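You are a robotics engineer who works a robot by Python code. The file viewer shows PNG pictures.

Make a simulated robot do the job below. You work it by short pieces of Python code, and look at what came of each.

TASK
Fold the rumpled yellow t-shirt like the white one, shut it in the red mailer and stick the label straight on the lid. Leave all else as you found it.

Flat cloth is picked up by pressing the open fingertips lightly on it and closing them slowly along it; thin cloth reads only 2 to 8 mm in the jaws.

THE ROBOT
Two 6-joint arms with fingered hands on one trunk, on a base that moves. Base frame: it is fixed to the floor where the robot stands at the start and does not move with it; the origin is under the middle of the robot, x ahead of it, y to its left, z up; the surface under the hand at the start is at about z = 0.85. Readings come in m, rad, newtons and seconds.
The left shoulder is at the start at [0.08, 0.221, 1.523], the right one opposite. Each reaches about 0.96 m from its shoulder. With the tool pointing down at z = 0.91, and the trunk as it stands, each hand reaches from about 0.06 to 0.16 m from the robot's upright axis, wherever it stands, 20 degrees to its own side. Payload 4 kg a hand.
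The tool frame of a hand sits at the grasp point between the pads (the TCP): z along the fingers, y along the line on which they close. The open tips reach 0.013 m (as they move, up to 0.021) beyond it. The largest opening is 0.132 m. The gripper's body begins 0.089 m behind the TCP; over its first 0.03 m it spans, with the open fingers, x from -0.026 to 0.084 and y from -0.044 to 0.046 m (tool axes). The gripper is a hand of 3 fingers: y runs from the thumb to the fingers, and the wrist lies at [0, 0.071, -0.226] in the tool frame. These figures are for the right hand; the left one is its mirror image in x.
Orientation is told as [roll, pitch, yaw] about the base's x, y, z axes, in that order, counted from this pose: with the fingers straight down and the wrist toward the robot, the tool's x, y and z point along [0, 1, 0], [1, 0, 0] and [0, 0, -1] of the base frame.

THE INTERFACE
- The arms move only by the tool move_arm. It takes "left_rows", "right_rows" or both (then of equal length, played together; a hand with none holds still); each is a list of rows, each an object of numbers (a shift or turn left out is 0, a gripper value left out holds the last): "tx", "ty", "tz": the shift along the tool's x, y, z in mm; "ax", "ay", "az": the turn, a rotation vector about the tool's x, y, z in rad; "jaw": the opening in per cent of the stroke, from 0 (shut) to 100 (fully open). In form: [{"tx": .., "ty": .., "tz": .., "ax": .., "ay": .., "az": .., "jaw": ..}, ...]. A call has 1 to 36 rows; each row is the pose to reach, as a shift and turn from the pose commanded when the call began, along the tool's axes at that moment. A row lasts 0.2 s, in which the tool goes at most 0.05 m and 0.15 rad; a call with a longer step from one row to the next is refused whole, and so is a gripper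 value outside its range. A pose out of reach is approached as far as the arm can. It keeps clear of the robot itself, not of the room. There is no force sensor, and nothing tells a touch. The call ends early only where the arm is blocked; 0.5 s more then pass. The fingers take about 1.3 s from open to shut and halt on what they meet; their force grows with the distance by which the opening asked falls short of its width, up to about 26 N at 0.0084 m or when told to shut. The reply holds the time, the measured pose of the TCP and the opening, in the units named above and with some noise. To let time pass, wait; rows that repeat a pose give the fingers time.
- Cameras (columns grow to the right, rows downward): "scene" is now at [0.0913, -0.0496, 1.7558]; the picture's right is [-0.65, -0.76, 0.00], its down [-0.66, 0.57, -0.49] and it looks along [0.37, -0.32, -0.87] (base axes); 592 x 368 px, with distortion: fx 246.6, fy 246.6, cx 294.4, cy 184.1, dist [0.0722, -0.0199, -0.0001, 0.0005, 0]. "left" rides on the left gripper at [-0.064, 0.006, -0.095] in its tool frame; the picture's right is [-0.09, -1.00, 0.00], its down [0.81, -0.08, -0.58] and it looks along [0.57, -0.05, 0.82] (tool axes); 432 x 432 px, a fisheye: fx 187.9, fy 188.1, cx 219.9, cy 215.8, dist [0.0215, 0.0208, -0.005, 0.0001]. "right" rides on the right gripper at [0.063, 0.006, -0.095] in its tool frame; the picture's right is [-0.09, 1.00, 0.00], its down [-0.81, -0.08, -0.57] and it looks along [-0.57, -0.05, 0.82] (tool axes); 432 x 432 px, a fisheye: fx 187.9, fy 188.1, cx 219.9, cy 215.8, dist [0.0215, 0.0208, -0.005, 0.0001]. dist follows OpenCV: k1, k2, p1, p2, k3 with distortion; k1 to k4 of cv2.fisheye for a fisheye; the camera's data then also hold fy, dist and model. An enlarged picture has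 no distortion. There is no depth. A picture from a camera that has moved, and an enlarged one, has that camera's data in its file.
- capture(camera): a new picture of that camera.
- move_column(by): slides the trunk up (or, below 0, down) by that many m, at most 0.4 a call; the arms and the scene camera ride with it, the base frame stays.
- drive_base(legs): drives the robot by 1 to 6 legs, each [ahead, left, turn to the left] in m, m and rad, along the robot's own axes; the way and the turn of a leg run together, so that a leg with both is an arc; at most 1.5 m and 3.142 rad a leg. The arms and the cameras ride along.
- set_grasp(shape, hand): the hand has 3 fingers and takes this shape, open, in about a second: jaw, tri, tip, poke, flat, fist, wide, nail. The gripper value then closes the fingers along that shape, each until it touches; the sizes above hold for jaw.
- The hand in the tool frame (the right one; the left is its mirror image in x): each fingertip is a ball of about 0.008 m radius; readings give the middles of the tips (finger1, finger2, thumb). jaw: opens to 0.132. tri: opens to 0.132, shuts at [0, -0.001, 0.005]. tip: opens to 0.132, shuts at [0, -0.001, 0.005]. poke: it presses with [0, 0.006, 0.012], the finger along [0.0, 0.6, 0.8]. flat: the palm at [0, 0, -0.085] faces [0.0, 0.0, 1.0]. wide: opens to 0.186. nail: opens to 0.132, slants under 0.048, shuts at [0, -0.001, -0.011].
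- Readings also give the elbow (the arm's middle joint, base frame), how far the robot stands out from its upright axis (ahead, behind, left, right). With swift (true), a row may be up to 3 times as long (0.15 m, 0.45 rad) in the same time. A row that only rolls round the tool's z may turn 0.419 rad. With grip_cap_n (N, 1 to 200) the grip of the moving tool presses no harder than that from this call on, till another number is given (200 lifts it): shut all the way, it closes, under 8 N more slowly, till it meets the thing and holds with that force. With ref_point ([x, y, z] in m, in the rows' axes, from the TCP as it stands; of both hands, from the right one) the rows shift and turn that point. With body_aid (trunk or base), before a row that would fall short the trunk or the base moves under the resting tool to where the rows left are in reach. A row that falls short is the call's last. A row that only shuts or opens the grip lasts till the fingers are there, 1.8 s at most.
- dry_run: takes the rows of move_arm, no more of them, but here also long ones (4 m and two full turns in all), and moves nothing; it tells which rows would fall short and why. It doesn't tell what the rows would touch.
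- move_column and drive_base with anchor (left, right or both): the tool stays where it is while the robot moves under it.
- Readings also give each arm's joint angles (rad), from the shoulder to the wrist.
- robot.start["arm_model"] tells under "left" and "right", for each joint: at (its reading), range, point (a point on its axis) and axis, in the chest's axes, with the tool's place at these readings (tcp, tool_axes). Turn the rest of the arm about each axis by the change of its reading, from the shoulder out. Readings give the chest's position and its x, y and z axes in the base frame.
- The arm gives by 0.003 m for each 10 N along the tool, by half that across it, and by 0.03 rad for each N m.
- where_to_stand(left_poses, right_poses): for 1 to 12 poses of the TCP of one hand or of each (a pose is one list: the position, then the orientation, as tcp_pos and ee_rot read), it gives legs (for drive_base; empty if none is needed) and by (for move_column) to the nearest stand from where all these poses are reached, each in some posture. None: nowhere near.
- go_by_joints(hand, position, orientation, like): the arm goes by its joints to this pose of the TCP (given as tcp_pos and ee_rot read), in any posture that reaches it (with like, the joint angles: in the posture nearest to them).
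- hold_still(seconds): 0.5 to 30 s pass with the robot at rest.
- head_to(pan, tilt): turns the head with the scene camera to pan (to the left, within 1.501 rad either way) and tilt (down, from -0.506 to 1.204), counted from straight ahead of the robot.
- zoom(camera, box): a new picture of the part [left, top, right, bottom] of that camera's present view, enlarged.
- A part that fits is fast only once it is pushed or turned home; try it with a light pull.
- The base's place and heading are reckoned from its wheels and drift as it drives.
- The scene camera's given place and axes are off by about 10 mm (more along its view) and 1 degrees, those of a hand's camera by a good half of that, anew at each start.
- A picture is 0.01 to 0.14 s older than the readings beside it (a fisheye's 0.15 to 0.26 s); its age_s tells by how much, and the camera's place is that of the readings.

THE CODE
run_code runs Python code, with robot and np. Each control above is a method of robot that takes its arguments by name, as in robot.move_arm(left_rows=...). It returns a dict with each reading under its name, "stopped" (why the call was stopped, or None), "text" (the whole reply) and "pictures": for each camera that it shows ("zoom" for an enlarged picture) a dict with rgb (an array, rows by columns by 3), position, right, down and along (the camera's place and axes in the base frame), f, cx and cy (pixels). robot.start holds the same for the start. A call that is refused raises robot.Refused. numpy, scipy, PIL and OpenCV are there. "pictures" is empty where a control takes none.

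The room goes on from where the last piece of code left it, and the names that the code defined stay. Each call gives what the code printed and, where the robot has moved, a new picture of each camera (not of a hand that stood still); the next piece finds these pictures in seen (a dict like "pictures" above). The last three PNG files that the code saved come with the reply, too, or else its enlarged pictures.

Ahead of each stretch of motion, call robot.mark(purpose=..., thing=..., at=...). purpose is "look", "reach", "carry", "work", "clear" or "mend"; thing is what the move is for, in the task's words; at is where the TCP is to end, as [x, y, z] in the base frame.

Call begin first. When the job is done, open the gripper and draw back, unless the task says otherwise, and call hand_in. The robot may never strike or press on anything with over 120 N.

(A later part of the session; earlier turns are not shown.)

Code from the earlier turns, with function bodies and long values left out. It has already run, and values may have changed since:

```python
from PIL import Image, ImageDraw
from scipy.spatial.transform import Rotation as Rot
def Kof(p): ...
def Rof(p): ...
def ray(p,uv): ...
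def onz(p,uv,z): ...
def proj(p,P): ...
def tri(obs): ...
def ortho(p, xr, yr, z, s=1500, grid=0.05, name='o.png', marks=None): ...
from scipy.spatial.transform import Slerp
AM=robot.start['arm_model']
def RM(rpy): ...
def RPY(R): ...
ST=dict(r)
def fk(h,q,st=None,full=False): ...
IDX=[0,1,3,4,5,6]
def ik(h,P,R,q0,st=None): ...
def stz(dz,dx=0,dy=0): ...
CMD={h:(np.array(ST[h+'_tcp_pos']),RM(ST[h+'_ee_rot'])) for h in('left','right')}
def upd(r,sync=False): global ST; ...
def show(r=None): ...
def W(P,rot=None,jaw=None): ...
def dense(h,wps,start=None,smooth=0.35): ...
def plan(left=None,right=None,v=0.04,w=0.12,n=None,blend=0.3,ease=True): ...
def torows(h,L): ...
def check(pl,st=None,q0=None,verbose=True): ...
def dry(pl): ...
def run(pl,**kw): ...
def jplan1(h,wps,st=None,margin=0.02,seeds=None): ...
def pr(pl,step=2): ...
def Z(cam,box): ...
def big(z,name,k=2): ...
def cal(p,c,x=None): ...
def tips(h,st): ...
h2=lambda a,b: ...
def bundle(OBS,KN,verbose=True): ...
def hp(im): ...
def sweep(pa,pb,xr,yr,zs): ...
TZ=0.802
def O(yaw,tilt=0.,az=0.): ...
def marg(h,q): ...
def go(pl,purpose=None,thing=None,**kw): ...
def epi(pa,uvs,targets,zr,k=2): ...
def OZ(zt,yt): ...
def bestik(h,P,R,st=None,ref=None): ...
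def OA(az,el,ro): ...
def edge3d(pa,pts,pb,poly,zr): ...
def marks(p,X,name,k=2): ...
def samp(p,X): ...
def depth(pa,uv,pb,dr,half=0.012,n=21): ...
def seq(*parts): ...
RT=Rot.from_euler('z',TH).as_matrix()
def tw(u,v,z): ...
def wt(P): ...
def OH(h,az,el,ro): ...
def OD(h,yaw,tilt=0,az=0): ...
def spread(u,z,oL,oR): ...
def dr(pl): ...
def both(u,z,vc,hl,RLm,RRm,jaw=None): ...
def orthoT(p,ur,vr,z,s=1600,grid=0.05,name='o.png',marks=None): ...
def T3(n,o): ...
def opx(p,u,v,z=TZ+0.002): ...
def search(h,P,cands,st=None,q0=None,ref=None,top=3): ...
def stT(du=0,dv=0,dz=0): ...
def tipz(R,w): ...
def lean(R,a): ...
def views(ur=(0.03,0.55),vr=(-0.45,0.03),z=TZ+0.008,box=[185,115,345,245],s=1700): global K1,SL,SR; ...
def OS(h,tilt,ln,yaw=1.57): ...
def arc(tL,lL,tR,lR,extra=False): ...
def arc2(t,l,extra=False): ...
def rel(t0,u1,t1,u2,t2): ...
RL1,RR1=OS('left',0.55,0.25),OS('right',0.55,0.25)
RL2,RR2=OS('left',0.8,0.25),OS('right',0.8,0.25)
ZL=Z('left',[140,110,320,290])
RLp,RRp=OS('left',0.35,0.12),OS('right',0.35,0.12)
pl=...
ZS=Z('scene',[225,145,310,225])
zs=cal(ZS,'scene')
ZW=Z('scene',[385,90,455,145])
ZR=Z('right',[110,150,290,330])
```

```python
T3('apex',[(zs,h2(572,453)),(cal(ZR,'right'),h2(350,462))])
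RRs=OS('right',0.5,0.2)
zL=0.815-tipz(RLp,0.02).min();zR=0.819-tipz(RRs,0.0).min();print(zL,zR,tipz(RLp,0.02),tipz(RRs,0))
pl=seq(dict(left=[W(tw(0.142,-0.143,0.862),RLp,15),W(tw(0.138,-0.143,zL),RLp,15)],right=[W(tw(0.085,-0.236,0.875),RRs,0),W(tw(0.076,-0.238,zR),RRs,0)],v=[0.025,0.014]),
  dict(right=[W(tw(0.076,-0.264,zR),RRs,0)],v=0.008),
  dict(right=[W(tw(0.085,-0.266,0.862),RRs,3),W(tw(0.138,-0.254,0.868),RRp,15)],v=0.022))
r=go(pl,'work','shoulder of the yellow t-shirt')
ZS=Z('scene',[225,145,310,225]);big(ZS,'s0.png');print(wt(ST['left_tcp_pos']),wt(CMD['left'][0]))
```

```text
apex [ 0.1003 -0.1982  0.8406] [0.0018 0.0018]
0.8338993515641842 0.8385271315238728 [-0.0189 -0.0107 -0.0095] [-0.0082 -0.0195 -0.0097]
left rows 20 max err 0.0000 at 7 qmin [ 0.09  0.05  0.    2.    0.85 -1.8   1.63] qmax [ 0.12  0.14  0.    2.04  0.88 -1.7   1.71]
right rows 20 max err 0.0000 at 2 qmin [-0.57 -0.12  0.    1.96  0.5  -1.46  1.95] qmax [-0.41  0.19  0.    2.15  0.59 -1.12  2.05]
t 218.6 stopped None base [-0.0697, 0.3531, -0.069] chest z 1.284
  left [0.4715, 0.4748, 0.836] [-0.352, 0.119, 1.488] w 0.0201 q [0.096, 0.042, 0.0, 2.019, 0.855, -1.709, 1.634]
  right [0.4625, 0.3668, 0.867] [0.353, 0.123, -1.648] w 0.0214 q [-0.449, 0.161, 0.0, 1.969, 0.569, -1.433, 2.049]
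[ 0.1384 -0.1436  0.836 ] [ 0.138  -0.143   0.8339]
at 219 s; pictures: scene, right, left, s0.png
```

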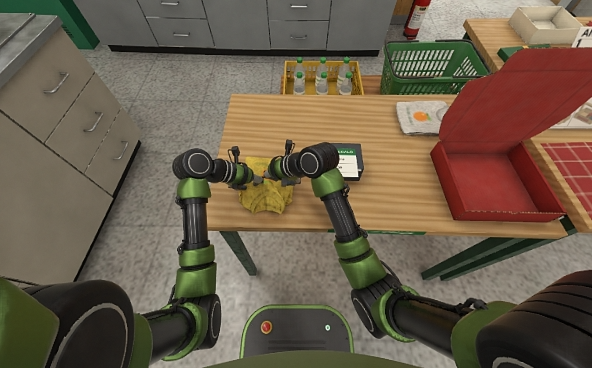

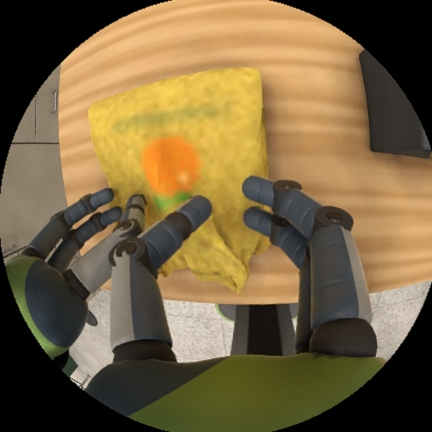

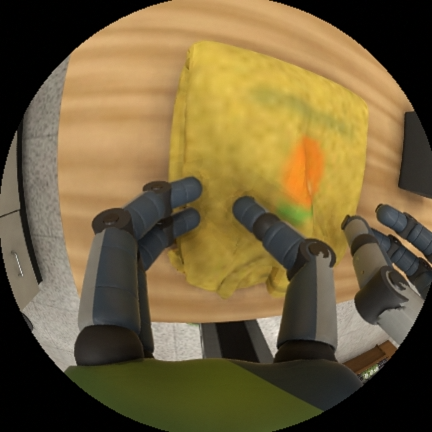

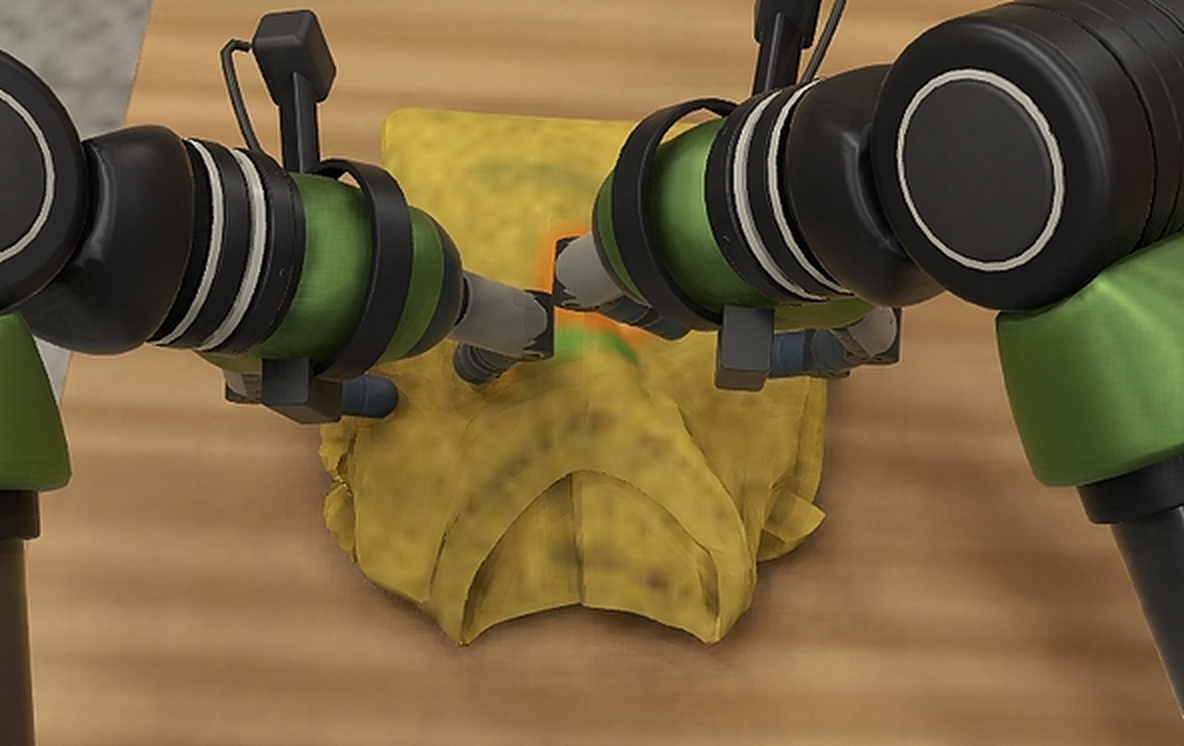

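```python
RRq=OS('right',0.35,0.2)
zL=0.812-tipz(RLp,0.02).min();zR=0.811-tipz(RRq,0.02).min()
pl=seq(dict(left=[W(tw(0.138,-0.143,zL))],right=[W(tw(0.138,-0.255,zR),RRq,15)],v=0.012),
 dict(left=[W(tw(0.027,-0.143,zL))],right=[W(tw(0.027,-0.255,zR))],v=0.014))
r=go(pl,'work','folded yellow t-shirt')
ZS=Z('scene',[220,165,315,255]);big(ZS,'s0.png');print(wt(ST['left_tcp_pos']),wt(CMD['left'][0]),wt(ST['right_tcp_pos']),wt(CMD['right'][0]))
```

```text
left rows 16 max err 0.0000 at 6 qmin [ 0.09 -0.25  0.    2.    0.85 -1.73  1.6 ] qmax [ 0.14  0.05  0.    2.29  0.87 -1.7   1.63]
right rows 16 max err 0.0000 at 5 qmin [-0.55 -0.15  0.    1.9   0.58 -1.43  1.95] qmax [-0.4   0.17  0.    2.17  0.68 -1.25  2.08]
t 222.3 stopped None base [-0.0697, 0.3531, -0.069] chest z 1.2838
  left [0.3604, 0.484, 0.8319] [-0.352, 0.119, 1.488] w 0.0205 q [0.141, -0.255, 0.0, 2.3, 0.871, -1.728, 1.597]
  right [0.3509, 0.3747, 0.8309] [0.352, 0.202, -1.648] w 0.0214 q [-0.559, -0.155, 0.0, 2.185, 0.569, -1.248, 2.084]
[ 0.0269 -0.1433  0.8319] [ 0.027  -0.143   0.8309] [ 0.0262 -0.253   0.8309] [ 0.027  -0.255   0.8312]
at 223 s; pictures: scene, right, left, s0.png
```

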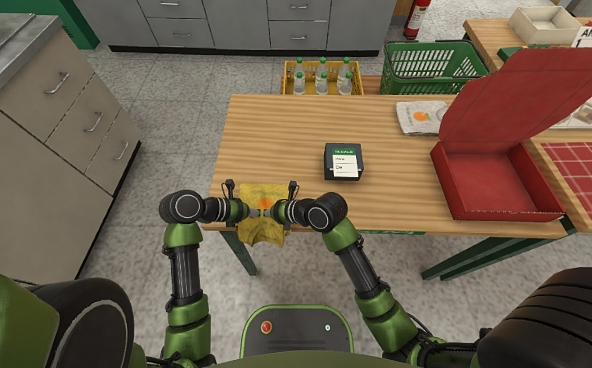

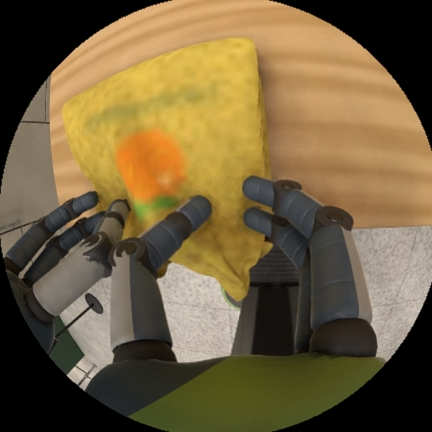

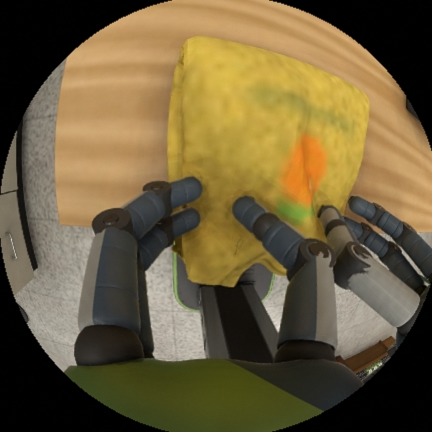

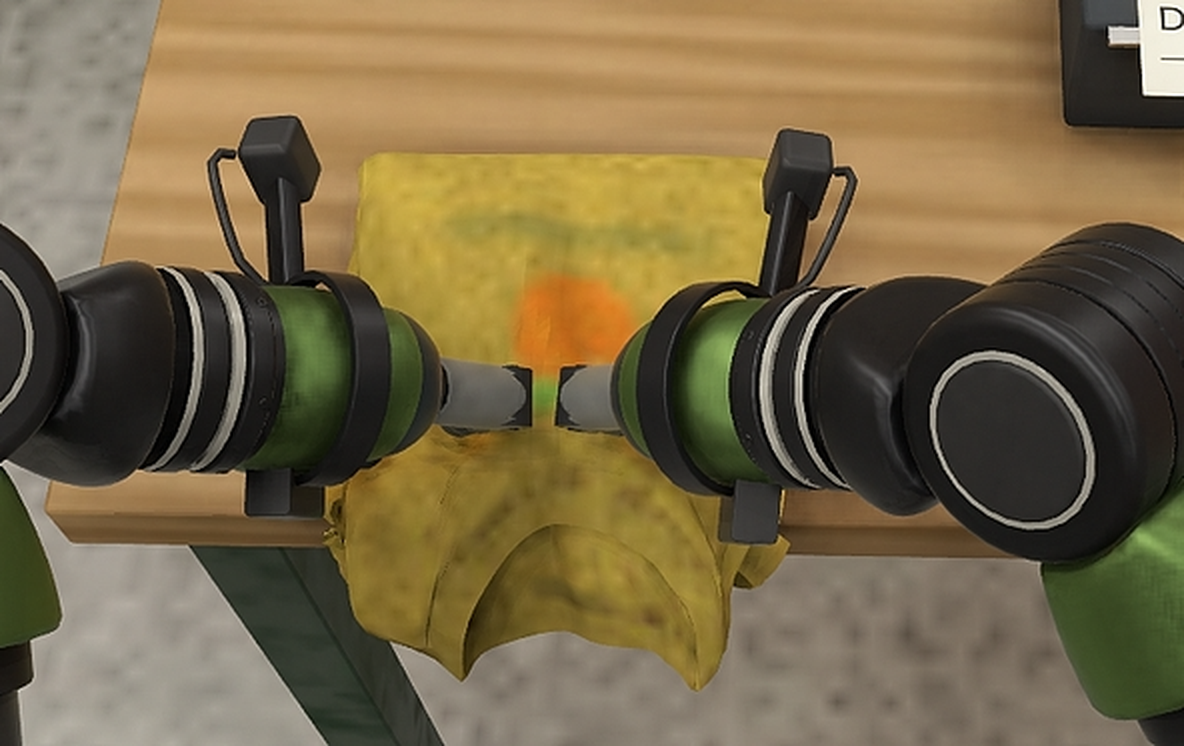

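```python
print(wt([*ST['base'][:2],0]) if 'base' in ST else [k for k in ST])
print(wt(ST['chest position']))
BOX=np.array([[0.3207,-0.1573,0.862],[0.5826,-0.1783,0.862],[0.5609,-0.4443,0.862],[0.2977,-0.4218,0.862]]);print(wt(BOX).round(4))
```

```text
['stopped', 'text', 'time', 'left_tcp_pos', 'left_ee_rot', 'left_grip_width', 'left_shape', 'left_fingertips', 'left_joint angles', 'left_elbow', 'right_tcp_pos', 'right_ee_rot', 'right_grip_width', 'right_shape', 'right_fingertips', 'right_joint angles', 'right_elbow', "left joints allow a turn about the tool's z of", "right joints allow a turn about the tool's z of", 'trunk travel left (down, up)', 'robot x, y, heading', 'stands out', 'chest position', 'chest axes', 'head pan, tilt', 'pictures']
[-0.3896 -0.3096  1.2838]
[[ 0.0386 -0.7857  0.862 ]
 [ 0.3014 -0.7857  0.862 ]
 [ 0.301  -1.0526  0.862 ]
 [ 0.0368 -1.0512  0.862 ]]
at 223 s; pictures: none, as the robot has not moved
```

```python
def pitchv(R,phi): return Rot.from_rotvec(RT@[0,phi,0]).as_matrix()@R
def G(h,az,e0,phi=0,ro=-np.pi/2): return pitchv(OH(h,az,-e0,ro),phi)
print(np.array(AM['left']['range']).round(2).tolist(),np.array(AM['right']['range']).round(2).tolist(),ST['trunk travel left (down, up)'])
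for ro in(-np.pi/2,np.pi/2):
  for az in(0.5,0.8):
    for du in(0,-0.1,-0.2):
        print('ro',round(ro,2),'az',az,'du',du)
        for h,s in(('left',1),('right',-1)):
            o=[]
            for (u,z,phi,dv) in((-0.022,0.812,0,0),(0.12,1.08,0.6,0.115),(0.11,0.835,0.65,0.115)):
                q,e=bestik(h,tw(u,-0.195+s*0.05,z),G(h,az,0.3,phi,ro),stT(du,dv,0));o.append('%.3f %s'%(e,q[IDX].round(1)))
            print('  ',h[0],' | '.join(o))
```

```text
[[-1.87, 1.87], [-1.15, 2.16], [0.0, 0.0], [0.03, 2.57], [-2.86, 2.86], [-2.01, 2.01], [-3.0, 3.0]] [[-1.87, 1.87], [-1.15, 2.16], [0.0, 0.0], [0.03, 2.57], [-2.86, 2.86], [-2.01, 2.01], [-3.0, 3.0]] [-0.537, 0.303]
ro -1.57 az 0.5 du 0
   l 0.000 [ 0.3 -0.7  2.3  0.4 -1.2 -0.9] | 0.109 [-0.2  0.1  2.4  0.5 -2.   0.2] | 0.019 [-0.2  0.   2.   0.3 -2.  -0. ]
   r 0.000 [-1.  -0.4  2.2 -0.3 -1.2  0.5] | 0.109 [-0.2  0.1  2.5  0.5 -2.   0.1] | 0.019 [-0.2 -0.   2.   0.3 -2.  -0. ]
ro -1.57 az 0.5 du -0.1
   l 0.000 [ 0.1 -0.4  2.2  0.4 -1.3 -0.7] | 0.098 [-0.2  0.4  2.1  0.5 -2.   0.1] | 0.010 [-0.2  0.3  1.7  0.3 -2.  -0.1]
   r 0.000 [-0.7 -0.2  2.  -0.1 -1.2  0.2] | 0.099 [-0.1  0.3  2.1  0.5 -2.   0.1] | 0.011 [-0.1  0.3  1.7  0.3 -2.  -0.1]
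ro -1.57 az 0.5 du -0.2
   l 0.000 [ 0.1 -0.1  1.9  0.3 -1.3 -0.6] | 0.075 [-0.1  0.7  1.6  0.4 -2.  -0. ] | 0.000 [-0.1  0.6  1.3  0.3 -1.9 -0.2]
   r 0.000 [-0.5 -0.   1.8 -0.  -1.2  0. ] | 0.077 [-0.1  0.7  1.7  0.4 -2.  -0. ] | 0.000 [-0.1  0.6  1.3  0.3 -1.9 -0.2]
ro -1.57 az 0.8 du 0
   l 0.000 [ 0.5 -0.6  2.2  0.5 -1.5 -1.3] | 0.104 [-0.1  0.1  2.3  0.8 -2.  -0. ] | 0.021 [-0.1  0.   1.9  0.5 -2.  -0.4]
   r 0.000 [-0.7 -0.5  2.2  0.  -1.2 -0.1] | 0.105 [-0.   0.1  2.4  0.8 -2.  -0. ] | 0.022 [-0.1  0.   1.9  0.5 -2.  -0.4]
ro -1.57 az 0.8 du -0.1
   l 0.000 [ 0.3 -0.3  2.1  0.5 -1.5 -1.1] | 0.093 [-0.1  0.4  2.   0.7 -2.  -0.1] | 0.010 [-0.1  0.3  1.6  0.5 -2.  -0.4]
   r 0.000 [-0.5 -0.2  2.   0.2 -1.2 -0.3] | 0.094 [-0.   0.4  2.   0.7 -2.  -0.1] | 0.012 [-0.   0.3  1.6  0.5 -2.  -0.4]
ro -1.57 az 0.8 du -0.2
   l 0.000 [ 0.2 -0.   1.8  0.5 -1.5 -1. ] | 0.070 [-0.   0.7  1.5  0.6 -2.  -0.3] | 0.000 [-0.1  0.6  1.1  0.4 -1.9 -0.5]
   r 0.000 [-0.4  0.   1.8  0.2 -1.3 -0.4] | 0.072 [-0.   0.7  1.5  0.7 -2.  -0.3] | 0.000 [-0.   0.6  1.1  0.4 -1.9 -0.5]
ro 1.57 az 0.5 du 0
   l 0.000 [ 0.6 -0.7  1.9  2.1 -1.3  1. ] | 0.000 [-0.2  0.1  2.5  0.3 -1.2 -3. ] | 0.000 [-0.2 -0.3  2.1  0.5 -0.5  2.9]
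   r 0.000 [-1.1 -0.5  1.8  0.8  0.9  2.3] | 0.000 [-0.2  0.1  2.6  0.3 -1.2 -3. ] | 0.000 [-0.2 -0.3  2.1  0.6 -0.5  2.9]
ro 1.57 az 0.5 du -0.1
   l 0.000 [ 0.3 -0.4  1.8  2.3 -1.   1. ] | 0.000 [-0.2  0.3  2.2 -2.8  1.1  0.1] | 0.000 [-0.2 -0.   1.9  0.6 -0.5  2.8]
   r 0.000 [-0.7 -0.3  1.7  0.4  0.6  2.7] | 0.008 [-0.2  0.3  2.3  0.3 -1.2 -3. ] | 0.000 [-0.1 -0.   1.9  0.6 -0.5  2.8]
ro 1.57 az 0.5 du -0.2
   l 0.000 [ 0.2 -0.2  1.6  2.3 -0.9  0.9] | 0.000 [-0.1  0.5  1.9 -2.7  1.   0. ] | 0.000 [-0.1  0.2  1.5  0.7 -0.5  2.7]
   r 0.004 [-0.5 -0.1  1.5  0.1  0.6  3. ] | 0.000 [-0.1  0.5  1.9 -2.7  1.   0. ] | 0.000 [-0.1  0.2  1.6  0.7 -0.5  2.7]
ro 1.57 az 0.8 du 0
   l 0.000 [ 0.7 -0.5  1.8  2.  -1.6  1.3] | 0.000 [-0.   0.1  2.4 -2.4  1.2 -0. ] | 0.000 [-0.  -0.2  2.   1.3 -0.8  2.4]
   r 0.002 [-0.7 -0.5  1.8 -0.1  0.7 -3. ] | 0.000 [ 0.   0.1  2.4 -2.3  1.2 -0. ] | 0.000 [ 0.  -0.2  2.   1.3 -0.8  2.4]
ro 1.57 az 0.8 du -0.1
   l 0.000 [ 0.4 -0.3  1.7  2.  -1.4  1.3] | 0.000 [-0.   0.3  2.1 -2.3  1.1 -0.1] | 0.000 [-0.   0.   1.7  1.3 -0.8  2.4]
   r 0.000 [-0.5 -0.3  1.7  2.6 -0.7  0.5] | 0.000 [ 0.   0.3  2.1 -2.3  1.1 -0.1] | 0.000 [ 0.   0.   1.7  1.3 -0.8  2.4]
ro 1.57 az 0.8 du -0.2
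   l 0.000 [ 0.3 -0.1  1.5  2.1 -1.2  1.2] | 0.000 [-0.   0.5  1.8  0.9 -1.   2.9] | 0.000 [-0.   0.3  1.4  1.3 -0.7  2.3]
   r 0.000 [-0.3 -0.1  1.5  2.5 -0.7  0.7] | 0.000 [ 0.   0.5  1.8  0.9 -1.   2.9] | 0.000 [ 0.   0.3  1.4  1.3 -0.7  2.3]
at 223 s; pictures: none, as the robot has not moved
```

```python
for dz in(0.1,0.18):
  for du in(-0.08,-0.14):
    print('dz',dz,'du',du)
    for h,s in(('left',1),):
        o=[]
        for (u,z,phi) in((0.05,1.10,0.0),(0.21,1.0,0.3),(0.12,0.84,0.75)):
            q,e=bestik(h,tw(u,-0.195+s*0.05,z),G(h,0.65,0.3,phi),stT(du,0.115,dz));o.append('%.3f %s'%(e,q[IDX].round(2)))
        print('  ',h[0],' | '.join(o))
pl=plan(left=[W(tw(0.027,-0.140,0.862)),W(tw(0.027,-0.075,0.895),OS('left',0.45,0.2,1.2),35)],right=[W(tw(0.027,-0.258,0.862)),W(tw(0.027,-0.320,0.895),OS('right',0.45,0.2,1.2),35)],v=[0.018,0.03])
r=go(pl,'clear','folded yellow t-shirt')
if r:
    robot.mark(purpose='reach',thing='folded yellow t-shirt',at=[float(x) for x in tw(-0.113,-0.075,0.895)])
    r=robot.drive_base(legs=[[-0.14,0,0]]);upd(r,True);show(r)
    ZS=Z('scene',[215,125,310,205]);big(ZS,'s0.png')
```

```text
dz 0.1 du -0.08
   l 0.000 [-0.2  -0.    2.4   0.25 -1.86 -0.32] | 0.000 [-0.12  0.39  1.65  0.32 -1.82 -0.37] | 0.000 [-0.12  0.32  1.37  0.38 -1.91 -0.32]
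dz 0.1 du -0.14
   l 0.000 [-0.17  0.13  2.23  0.27 -1.84 -0.35] | 0.000 [-0.11  0.55  1.39  0.32 -1.73 -0.41] | 0.000 [-0.11  0.5   1.09  0.37 -1.82 -0.37]
dz 0.18 du -0.08
   l 0.000 [-0.2  -0.14  2.26  0.24 -1.6  -0.39] | 0.000 [-0.12  0.34  1.49  0.31 -1.62 -0.44] | 0.000 [-0.12  0.35  1.1   0.36 -1.68 -0.41]
dz 0.18 du -0.14
   l 0.000 [-0.17  0.01  2.1   0.26 -1.6  -0.42] | 0.000 [-0.11  0.51  1.22  0.31 -1.53 -0.48] | 0.000 [-0.11  0.58  0.72  0.36 -1.54 -0.48]
left rows 7 max err 0.0266 at 6 qmin [ 0.14 -0.24  0.    2.29  0.87 -2.01  1.27] qmax [ 0.38 -0.16  0.    2.38  1.   -1.74  1.64]
right rows 7 max err 0.0000 at 2 qmin [-0.54 -0.14  0.    2.18  0.57 -1.68  1.73] qmax [-0.36 -0.12  0.    2.37  0.71 -1.27  2.1 ]
left hand would fall short: row 5, 6, 7 (row 5: joint 5 at its end (1 is at the shoulder); short by 0.011 m and 0.052 rad; the last pose is in reach with the trunk moved by 0.1 m; with body_aid the robot looks for a place from which the rows are in reach)
left fingertips at the last pose, as now bent (base frame): [[0.385, 0.564, 0.897], [0.365, 0.572, 0.886], [0.36, 0.534, 0.894]]
right fingertips at the last pose, as now bent (base frame): [[0.362, 0.294, 0.896], [0.342, 0.289, 0.884], [0.342, 0.328, 0.892]]
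at 223 s; pictures: scene
```

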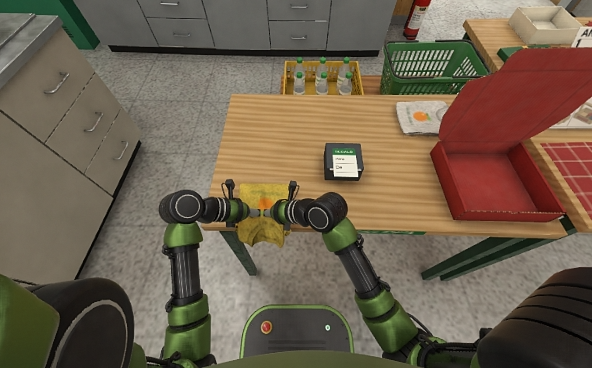

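```python
AZ=0.65;E0=0.3
for du in(-0.10,-0.14):
  for h,s in(('left',1),('right',-1)):
    o=[]
    for (u,v,z) in((-0.12,0.13,0.87),(-0.022,0.05,0.812),(0.03,0.05,1.09)):
        q,e=bestik(h,tw(u,-0.195+s*v,z),G(h,AZ,E0),stT(du,0,0.1));o.append('%.3f %s'%(e,q[IDX].round(2)))
    print(du,h[0],' | '.join(o))
```

```text
-0.1 l 0.000 [ 0.77 -0.49  2.08  0.57 -1.51 -1.44] | 0.000 [ 0.23 -0.34  1.81  0.48 -1.14 -1.03] | 0.000 [ 0.19 -0.02  2.38  0.45 -1.92 -0.6 ]
-0.1 r 0.000 [-0.55 -0.6   2.14  0.06 -0.97 -0.11] | 0.000 [-0.61 -0.24  1.73  0.02 -0.92 -0.04] | 0.000 [-0.51  0.06  2.28  0.07 -1.78 -0.09]
-0.14 l 0.000 [ 0.65 -0.41  2.03  0.55 -1.47 -1.32] | 0.000 [ 0.2  -0.24  1.73  0.47 -1.14 -0.98] | 0.000 [ 0.17  0.07  2.27  0.43 -1.9  -0.59]
-0.14 r 0.000 [-0.44 -0.5   2.08  0.13 -1.03 -0.23] | 0.000 [-0.53 -0.15  1.65  0.07 -0.93 -0.13] | 0.000 [-0.46  0.14  2.18  0.1  -1.76 -0.13]
at 223 s; pictures: none, as the robot has not moved
```

```python
robot.mark(purpose='clear',thing='folded yellow t-shirt',at=[float(x) for x in tw(0.027,-0.143,0.93)])
r=robot.move_column(by=0.1);upd(r,True)
robot.mark(purpose='reach',thing='folded yellow t-shirt',at=[float(x) for x in tw(-0.153,-0.143,0.93)])
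r=robot.drive_base(legs=[[-0.18,0,0]]);upd(r,True);show(r)
print(wt(ST['chest position']),wt(ST['left_tcp_pos']),wt(ST['right_tcp_pos']))
ZS=Z('scene',[225,105,305,175]);big(ZS,'s0.png')
```

```text
t 226.9 stopped None base [-0.2511, 0.3608, -0.065] chest z 1.3841
  left [0.1802, 0.497, 0.9323] [-0.35, 0.119, 1.491] w 0.0205 q [0.143, -0.253, 0.0, 2.3, 0.871, -1.731, 1.597]
  right [0.1698, 0.3865, 0.931] [0.35, 0.202, -1.649] w 0.0214 q [-0.559, -0.155, 0.0, 2.183, 0.571, -1.248, 2.084]
[-0.5691 -0.3125  1.3841] [-0.1537 -0.1447  0.9323] [-0.1553 -0.2557  0.931 ]
at 227 s; pictures: scene, right, left, s0.png
```

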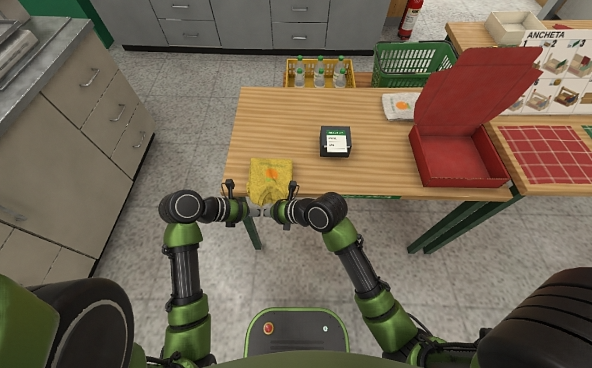

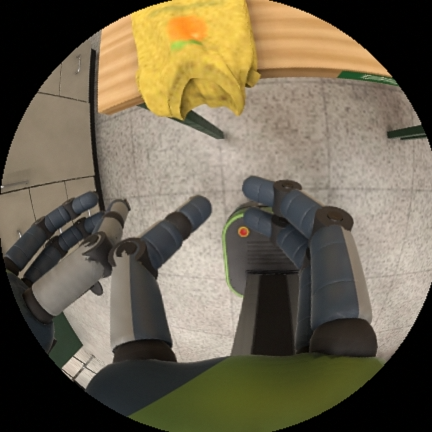

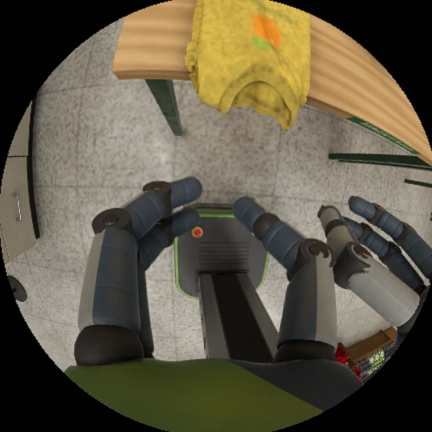

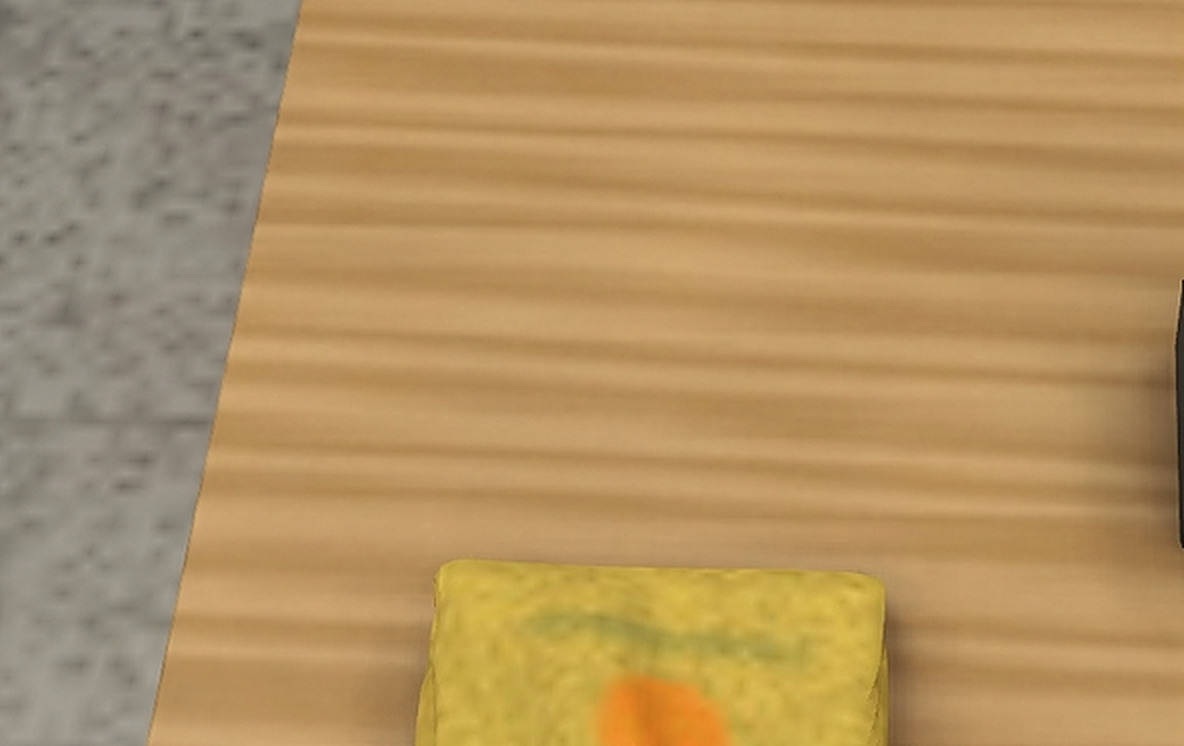

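```python
GL,GR=G('left',AZ,E0),G('right',AZ,E0)
gL=tw(-0.023,-0.142,0.806);gR=tw(-0.023,-0.245,0.806)
preL=gL-0.105*GL[:,2];preR=gR-0.105*GR[:,2];preL[2]=preR[2]=0.815
print(wt(preL),wt(preR))
def handpts(h,P,R,j):
    s=1 if h=='right' else -1;w=0.132*j/100
    L=[[0.012,w/2+0.008,0.008],[-0.012,w/2+0.008,0.008],[0,-w/2-0.009,0.008],[0.012,0.036+w*0.2,-0.033],[-0.012,0.036+w*0.2,-0.033],[0,-0.036-w*0.2,-0.033],[s*0.068,0.006,-0.1],[s*0.04,0.006,-0.12],[0,0.03,-0.1],[0,-0.03,-0.1],[0,0.02,-0.15],[0,0.071,-0.226]]
    return P+np.array(L)@R.T
def mind(pl):
    return [round(float(np.linalg.norm(handpts('left',*a)[:,None]-handpts('right',*b)[None],axis=2).min()),3) for a,b in zip(pl['left'],pl['right'])]
def midR(A,B,s=0.5): return Slerp([0,1],Rot.from_matrix([A,B]))([s])[0].as_matrix()
qL,_=bestik('left',preL,GL,ref=[0.4,-0.3,0,2,0.5,-1.4,-1.2]);qR,_=bestik('right',preR,GR,ref=[-0.4,-0.3,0,2,0.1,-1,-0.2]);print(qL.round(2),qR.round(2))
wl=jplan1('left',[W(preL,GL,65)],seeds=[qL]);wr=jplan1('right',[W(preR,GR,65)],seeds=[qR])
pl=plan(left=wl,right=wr,v=0.04,w=0.13)
check(pl);print(dr(pl));print(mind(pl))
for a,b in list(zip(pl['left'],pl['right']))[::2]: print(wt(a[0]).round(3),wt(b[0]).round(3),wt(handpts('left',*a))[:,0].max().round(3),wt(handpts('right',*b))[:,0].max().round(3))
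```

```text
[-0.1029 -0.0813  0.815 ] [-0.1029 -0.3057  0.815 ]
[ 0.48 -0.28  0.    1.78  0.54 -1.27 -1.24] [-0.42 -0.32  0.    1.8   0.15 -0.93 -0.27]
left rows 21 max err 0.0000 at 16 qmin [ 0.14 -0.28  0.    1.78  0.54 -1.73 -1.24] qmax [ 0.48 -0.24  0.    2.28  0.86 -1.27  1.57]
right rows 21 max err 0.0000 at 18 qmin [-0.55 -0.32  0.    1.8   0.15 -1.25 -0.27] qmax [-0.42 -0.15  0.    2.17  0.57 -0.93  2.05]
every row is in reach
left 
[0.046, 0.056, 0.071, 0.087, 0.101, 0.116, 0.13, 0.144, 0.157, 0.17, 0.172, 0.173, 0.175, 0.179, 0.183, 0.189, 0.197, 0.202, 0.19, 0.181, 0.178]
[-0.15  -0.142  0.931] [-0.152 -0.258  0.929] -0.123 -0.125
[-0.124 -0.125  0.922] [-0.129 -0.272  0.918] -0.107 -0.112
[-0.099 -0.108  0.913] [-0.106 -0.287  0.906] -0.079 -0.086
[-0.079 -0.093  0.906] [-0.088 -0.299  0.898] -0.057 -0.065
[-0.067 -0.083  0.899] [-0.076 -0.306  0.89 ] -0.043 -0.051
[-0.06  -0.076  0.891] [-0.069 -0.311  0.882] -0.036 -0.043
[-0.06  -0.073  0.881] [-0.067 -0.312  0.873] -0.036 -0.042
[-0.066 -0.074  0.866] [-0.072 -0.311  0.86 ] -0.04 -0.045
[-0.077 -0.076  0.848] [-0.081 -0.309  0.844] -0.05 -0.053
[-0.094 -0.08   0.826] [-0.096 -0.307  0.824] -0.068 -0.069
[-0.103 -0.081  0.815] [-0.103 -0.306  0.815] -0.078 -0.078
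at 227 s; pictures: scene
```

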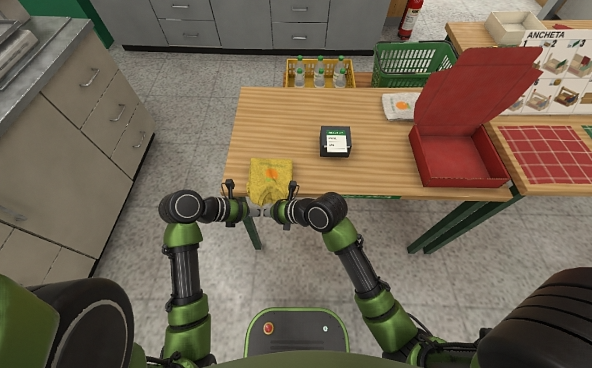

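```python
def straight(h,wl,P1,bulge=0):
    P0=CMD[h][0];n=len(wl);out=[]
    for i,(P,R,j) in enumerate(wl):
        s=(i+1)/n;q=wt(P);l=wt(P0*(1-s)+P1*s);out.append((tw(l[0]+bulge*np.sin(np.pi*s),q[1],q[2]),R,j))
    return out
pl=plan(left=straight('left',wl,preL,0.015),right=straight('right',wr,preR,0.015),v=0.04,w=0.13)
print(min(mind(pl)))
r=go(pl,'reach','folded yellow t-shirt')
big(robot.capture(camera='left')['pictures']['left'],'l.png');big(robot.capture(camera='right')['pictures']['right'],'r.png')
ZS=Z('scene',[232,150,312,220]);big(ZS,'s0.png')
```

```text
0.046
left rows 21 max err 0.0000 at 18 qmin [ 0.14 -0.4   0.    1.78  0.54 -1.73 -1.24] qmax [ 0.48 -0.25  0.    2.29  0.86 -1.27  1.56]
right rows 21 max err 0.0000 at 16 qmin [-0.58 -0.36  0.    1.8   0.15 -1.24 -0.27] qmax [-0.42 -0.15  0.    2.17  0.57 -0.93  2.05]
left hand would fall short: row 9, 10, 11, 12, 13, 14, 15, 16, 17, 18, 19, 20, 21 (row 9: the arm would meet the robot's body; short by 0.008 m and 0.14 rad; another posture of the arm reaches the last pose; with body_aid the robot looks for a place from which the rows are in reach)
left fingertips at the last pose, as now bent (base frame): [[0.234, 0.54, 0.831], [0.25, 0.558, 0.831], [0.234, 0.557, 0.796]]
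right fingertips at the last pose, as now bent (base frame): [[0.219, 0.347, 0.831], [0.232, 0.327, 0.831], [0.216, 0.331, 0.796]]
at 227 s; pictures: scene, l.png, r.png, s0.png
```

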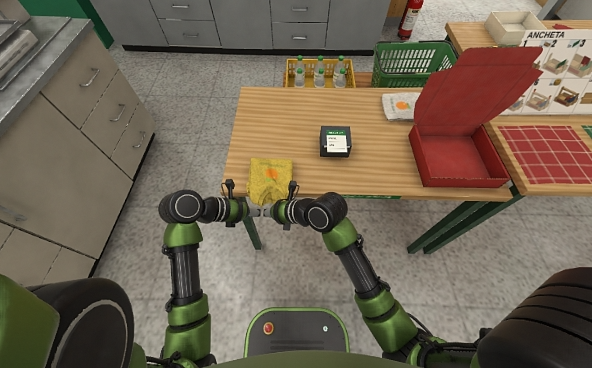

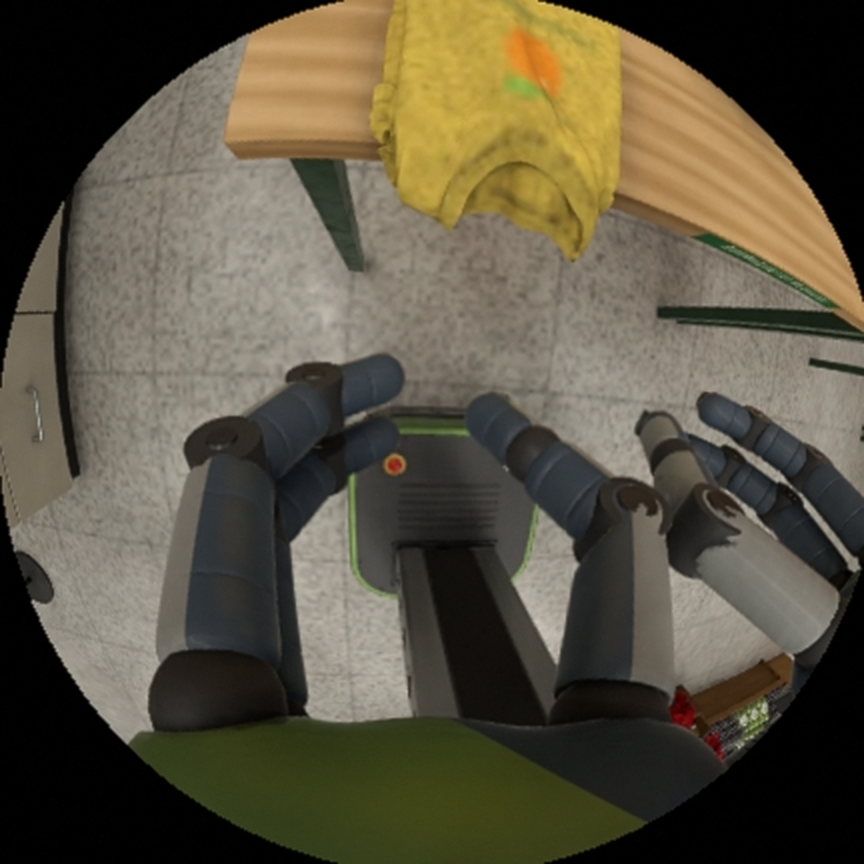

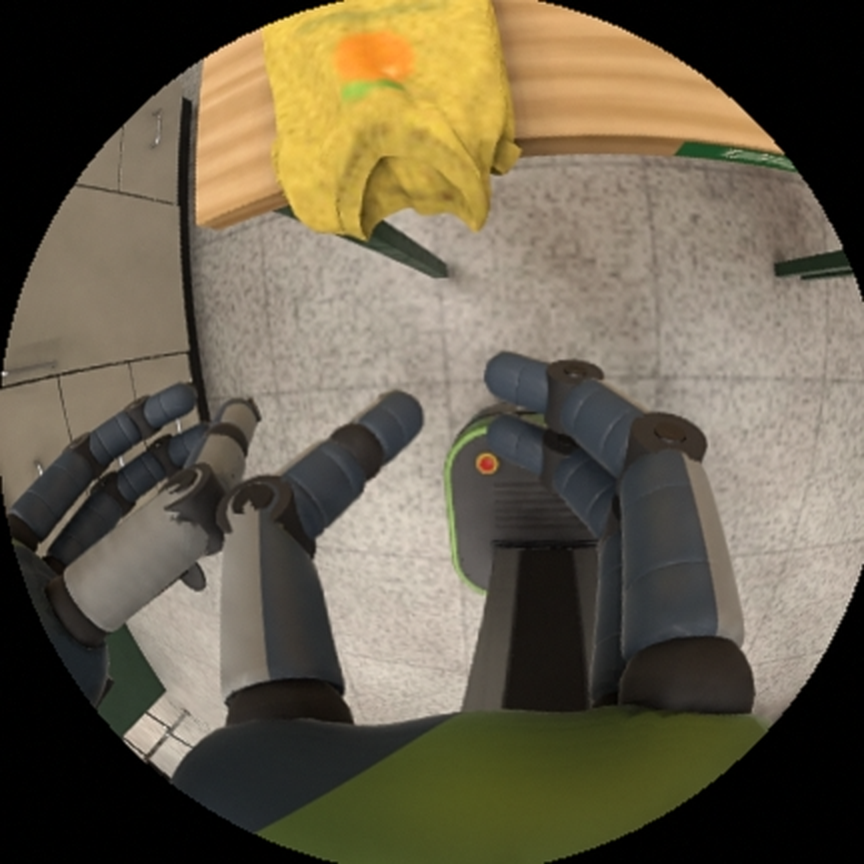

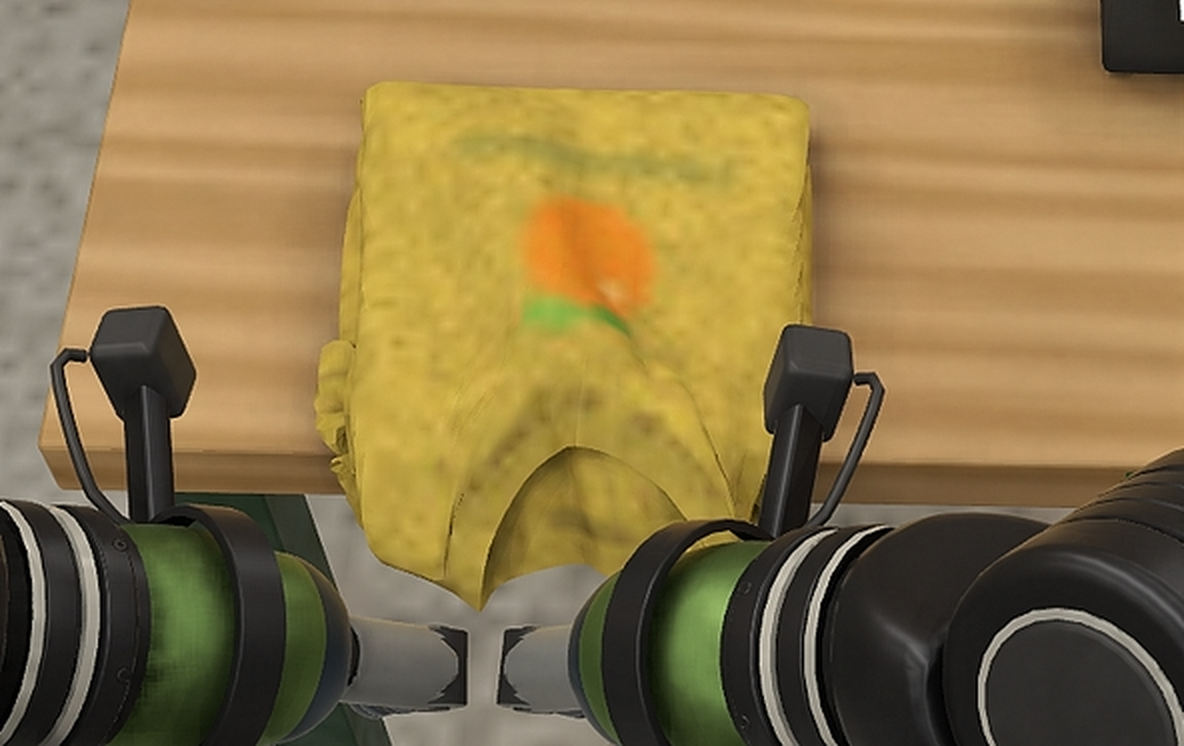

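```python
def arc(h,wl,P1,bu,bv):
    P0=CMD[h][0];n=len(wl);out=[];sg=1 if h=='left' else -1
    for i,(P,R,j) in enumerate(wl):
        s=(i+1)/n;q=wt(P);l=wt(P0*(1-s)+P1*s);out.append((tw(l[0]+bu*np.sin(np.pi*s),q[1]+sg*bv*np.sin(np.pi*s),q[2]),R,j))
    return out
pl=plan(left=arc('left',wl,preL,0.055,0.015),right=arc('right',wr,preR,0.04,0.015),v=0.04,w=0.13)
print(min(mind(pl)))
for a,b in list(zip(pl['left'],pl['right']))[8::3]: print(wt(handpts('left',*a))[2].round(3),wt(handpts('right',*b))[2].round(3))
r=go(pl,'reach','folded yellow t-shirt')
big(robot.capture(camera='left')['pictures']['left'],'l.png');big(robot.capture(camera='right')['pictures']['right'],'r.png')
ZS=Z('scene',[232,150,312,220]);big(ZS,'s0.png')
```

```text
0.047
[-0.086 -0.096  0.879] [-0.101 -0.293  0.871]
[-0.082 -0.084  0.856] [-0.097 -0.301  0.848]
[-0.088 -0.08   0.826] [-0.1   -0.305  0.82 ]
[-0.101 -0.078  0.789] [-0.106 -0.308  0.786]
[-0.109 -0.077  0.763] [-0.109 -0.31   0.763]
left rows 21 max err 0.0000 at 17 qmin [ 0.14 -0.29  0.    1.78  0.54 -1.73 -1.24] qmax [ 0.48 -0.24  0.    2.29  0.86 -1.27  1.56]
right rows 21 max err 0.0000 at 18 qmin [-0.55 -0.33  0.    1.8   0.15 -1.25 -0.27] qmax [-0.42 -0.15  0.    2.17  0.57 -0.93  2.05]
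t 231.7 stopped None base [-0.2511, 0.3608, -0.065] chest z 1.3839
  left [0.2346, 0.5559, 0.8142] [-0.004, -1.273, -0.724] w 0.0852 q [0.483, -0.291, 0.0, 1.78, 0.545, -1.274, -1.251]
  right [0.2167, 0.3308, 0.8134] [-0.01, -1.271, 0.583] w 0.084 q [-0.426, -0.323, 0.0, 1.808, 0.143, -0.925, -0.271]
at 232 s; pictures: scene, right, left, l.png, r.png, s0.png
```

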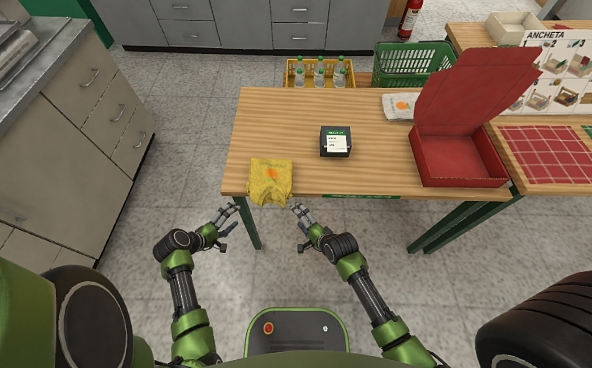

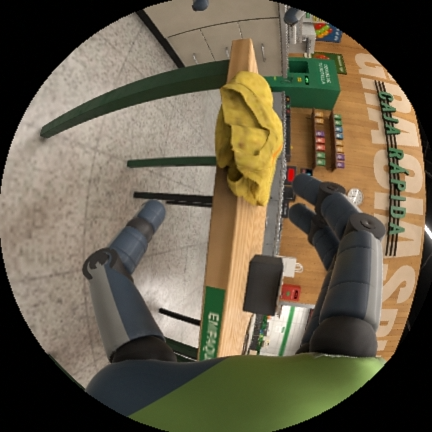

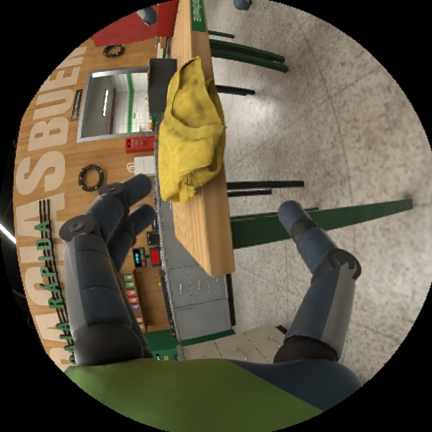

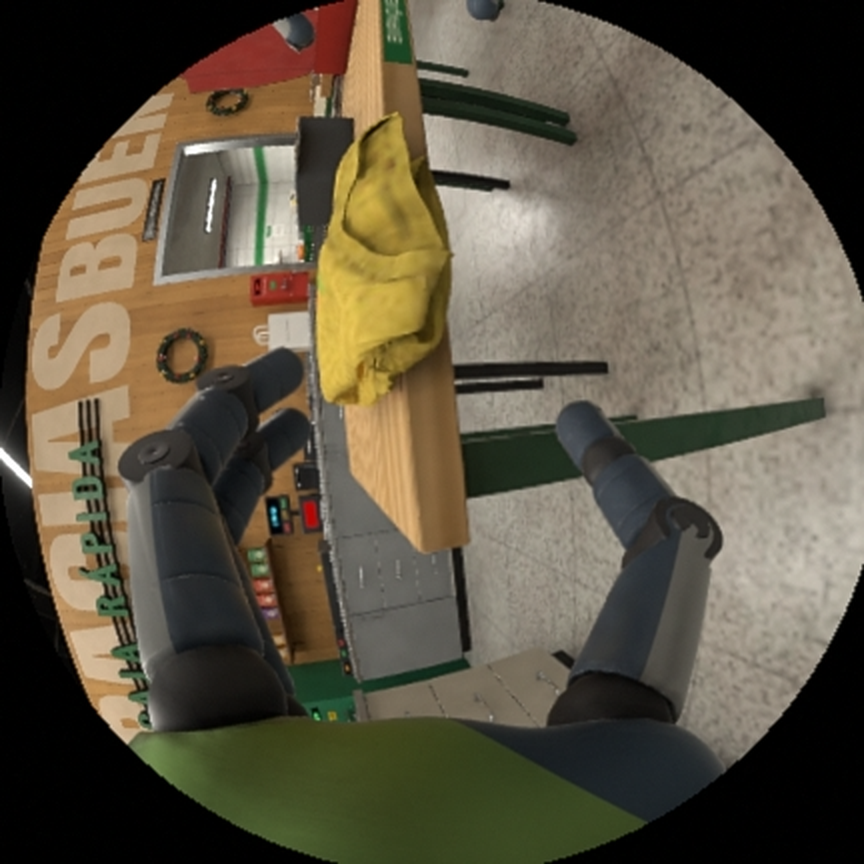

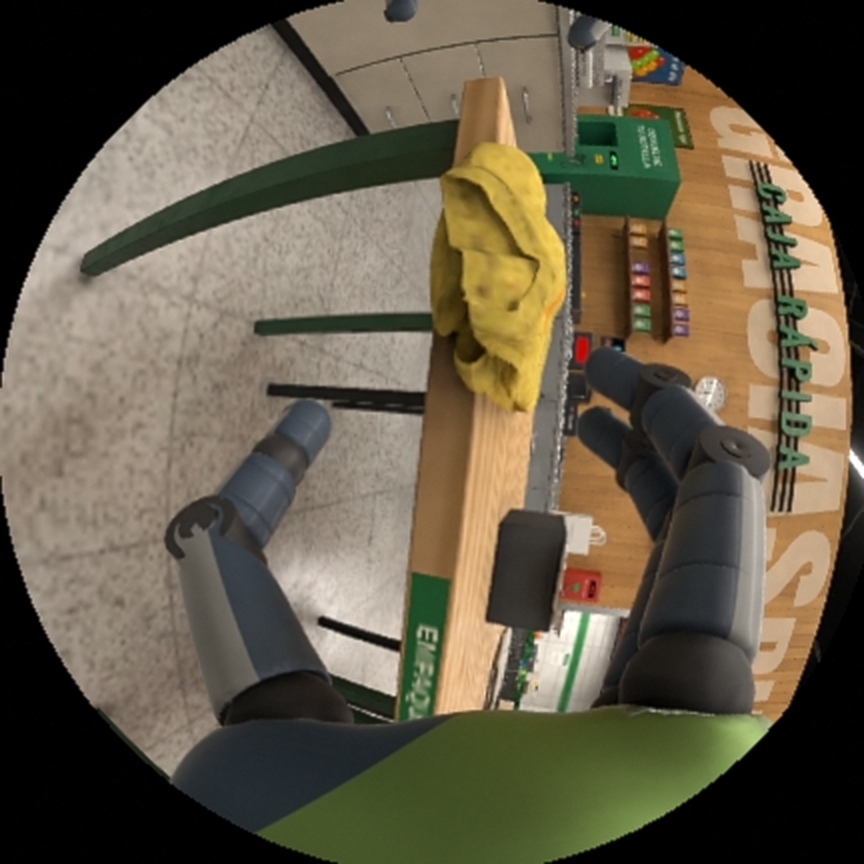

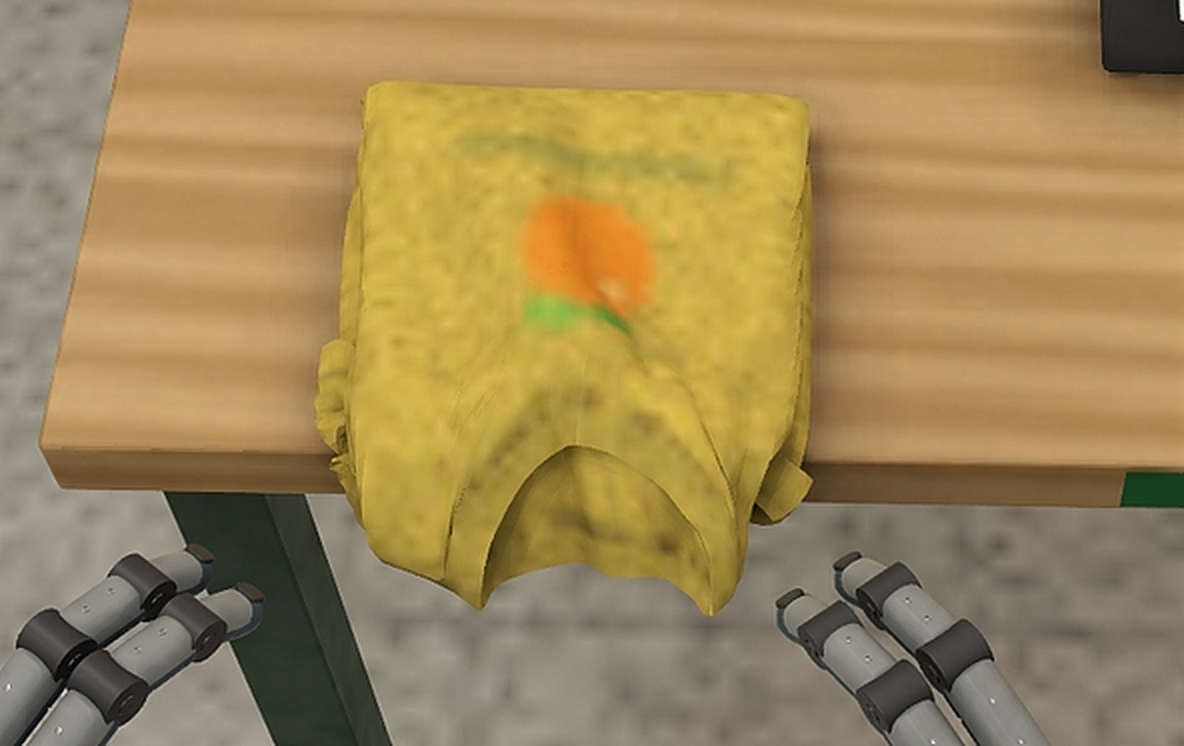

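```python
ZL=Z('left',[115,45,275,215]);ZR=Z('right',[170,55,330,215])
def rotsave(z,name,k):
    im=Image.fromarray(z['rgb']).resize((864,864),Image.LANCZOS);Image.fromarray(np.rot90(np.array(im),k).copy()).save(name)
zl,zr,zs=cal(ZL,'left'),cal(ZR,'right'),cal(ZS,'scene')
X=np.array([tw(0,-0.1,TZ),tw(0,-0.3,TZ),tw(0,-0.1,TZ-0.03),tw(0,-0.3,TZ-0.03),gL,gR])
marks(zl,X,'l.png');marks(zr,X,'r.png');orthoT(zs,(-0.12,0.2),(-0.36,0.02),TZ,s=2200,name='a1.png')
```

```text
at 232 s; pictures: l.png, r.png, a1.png
```

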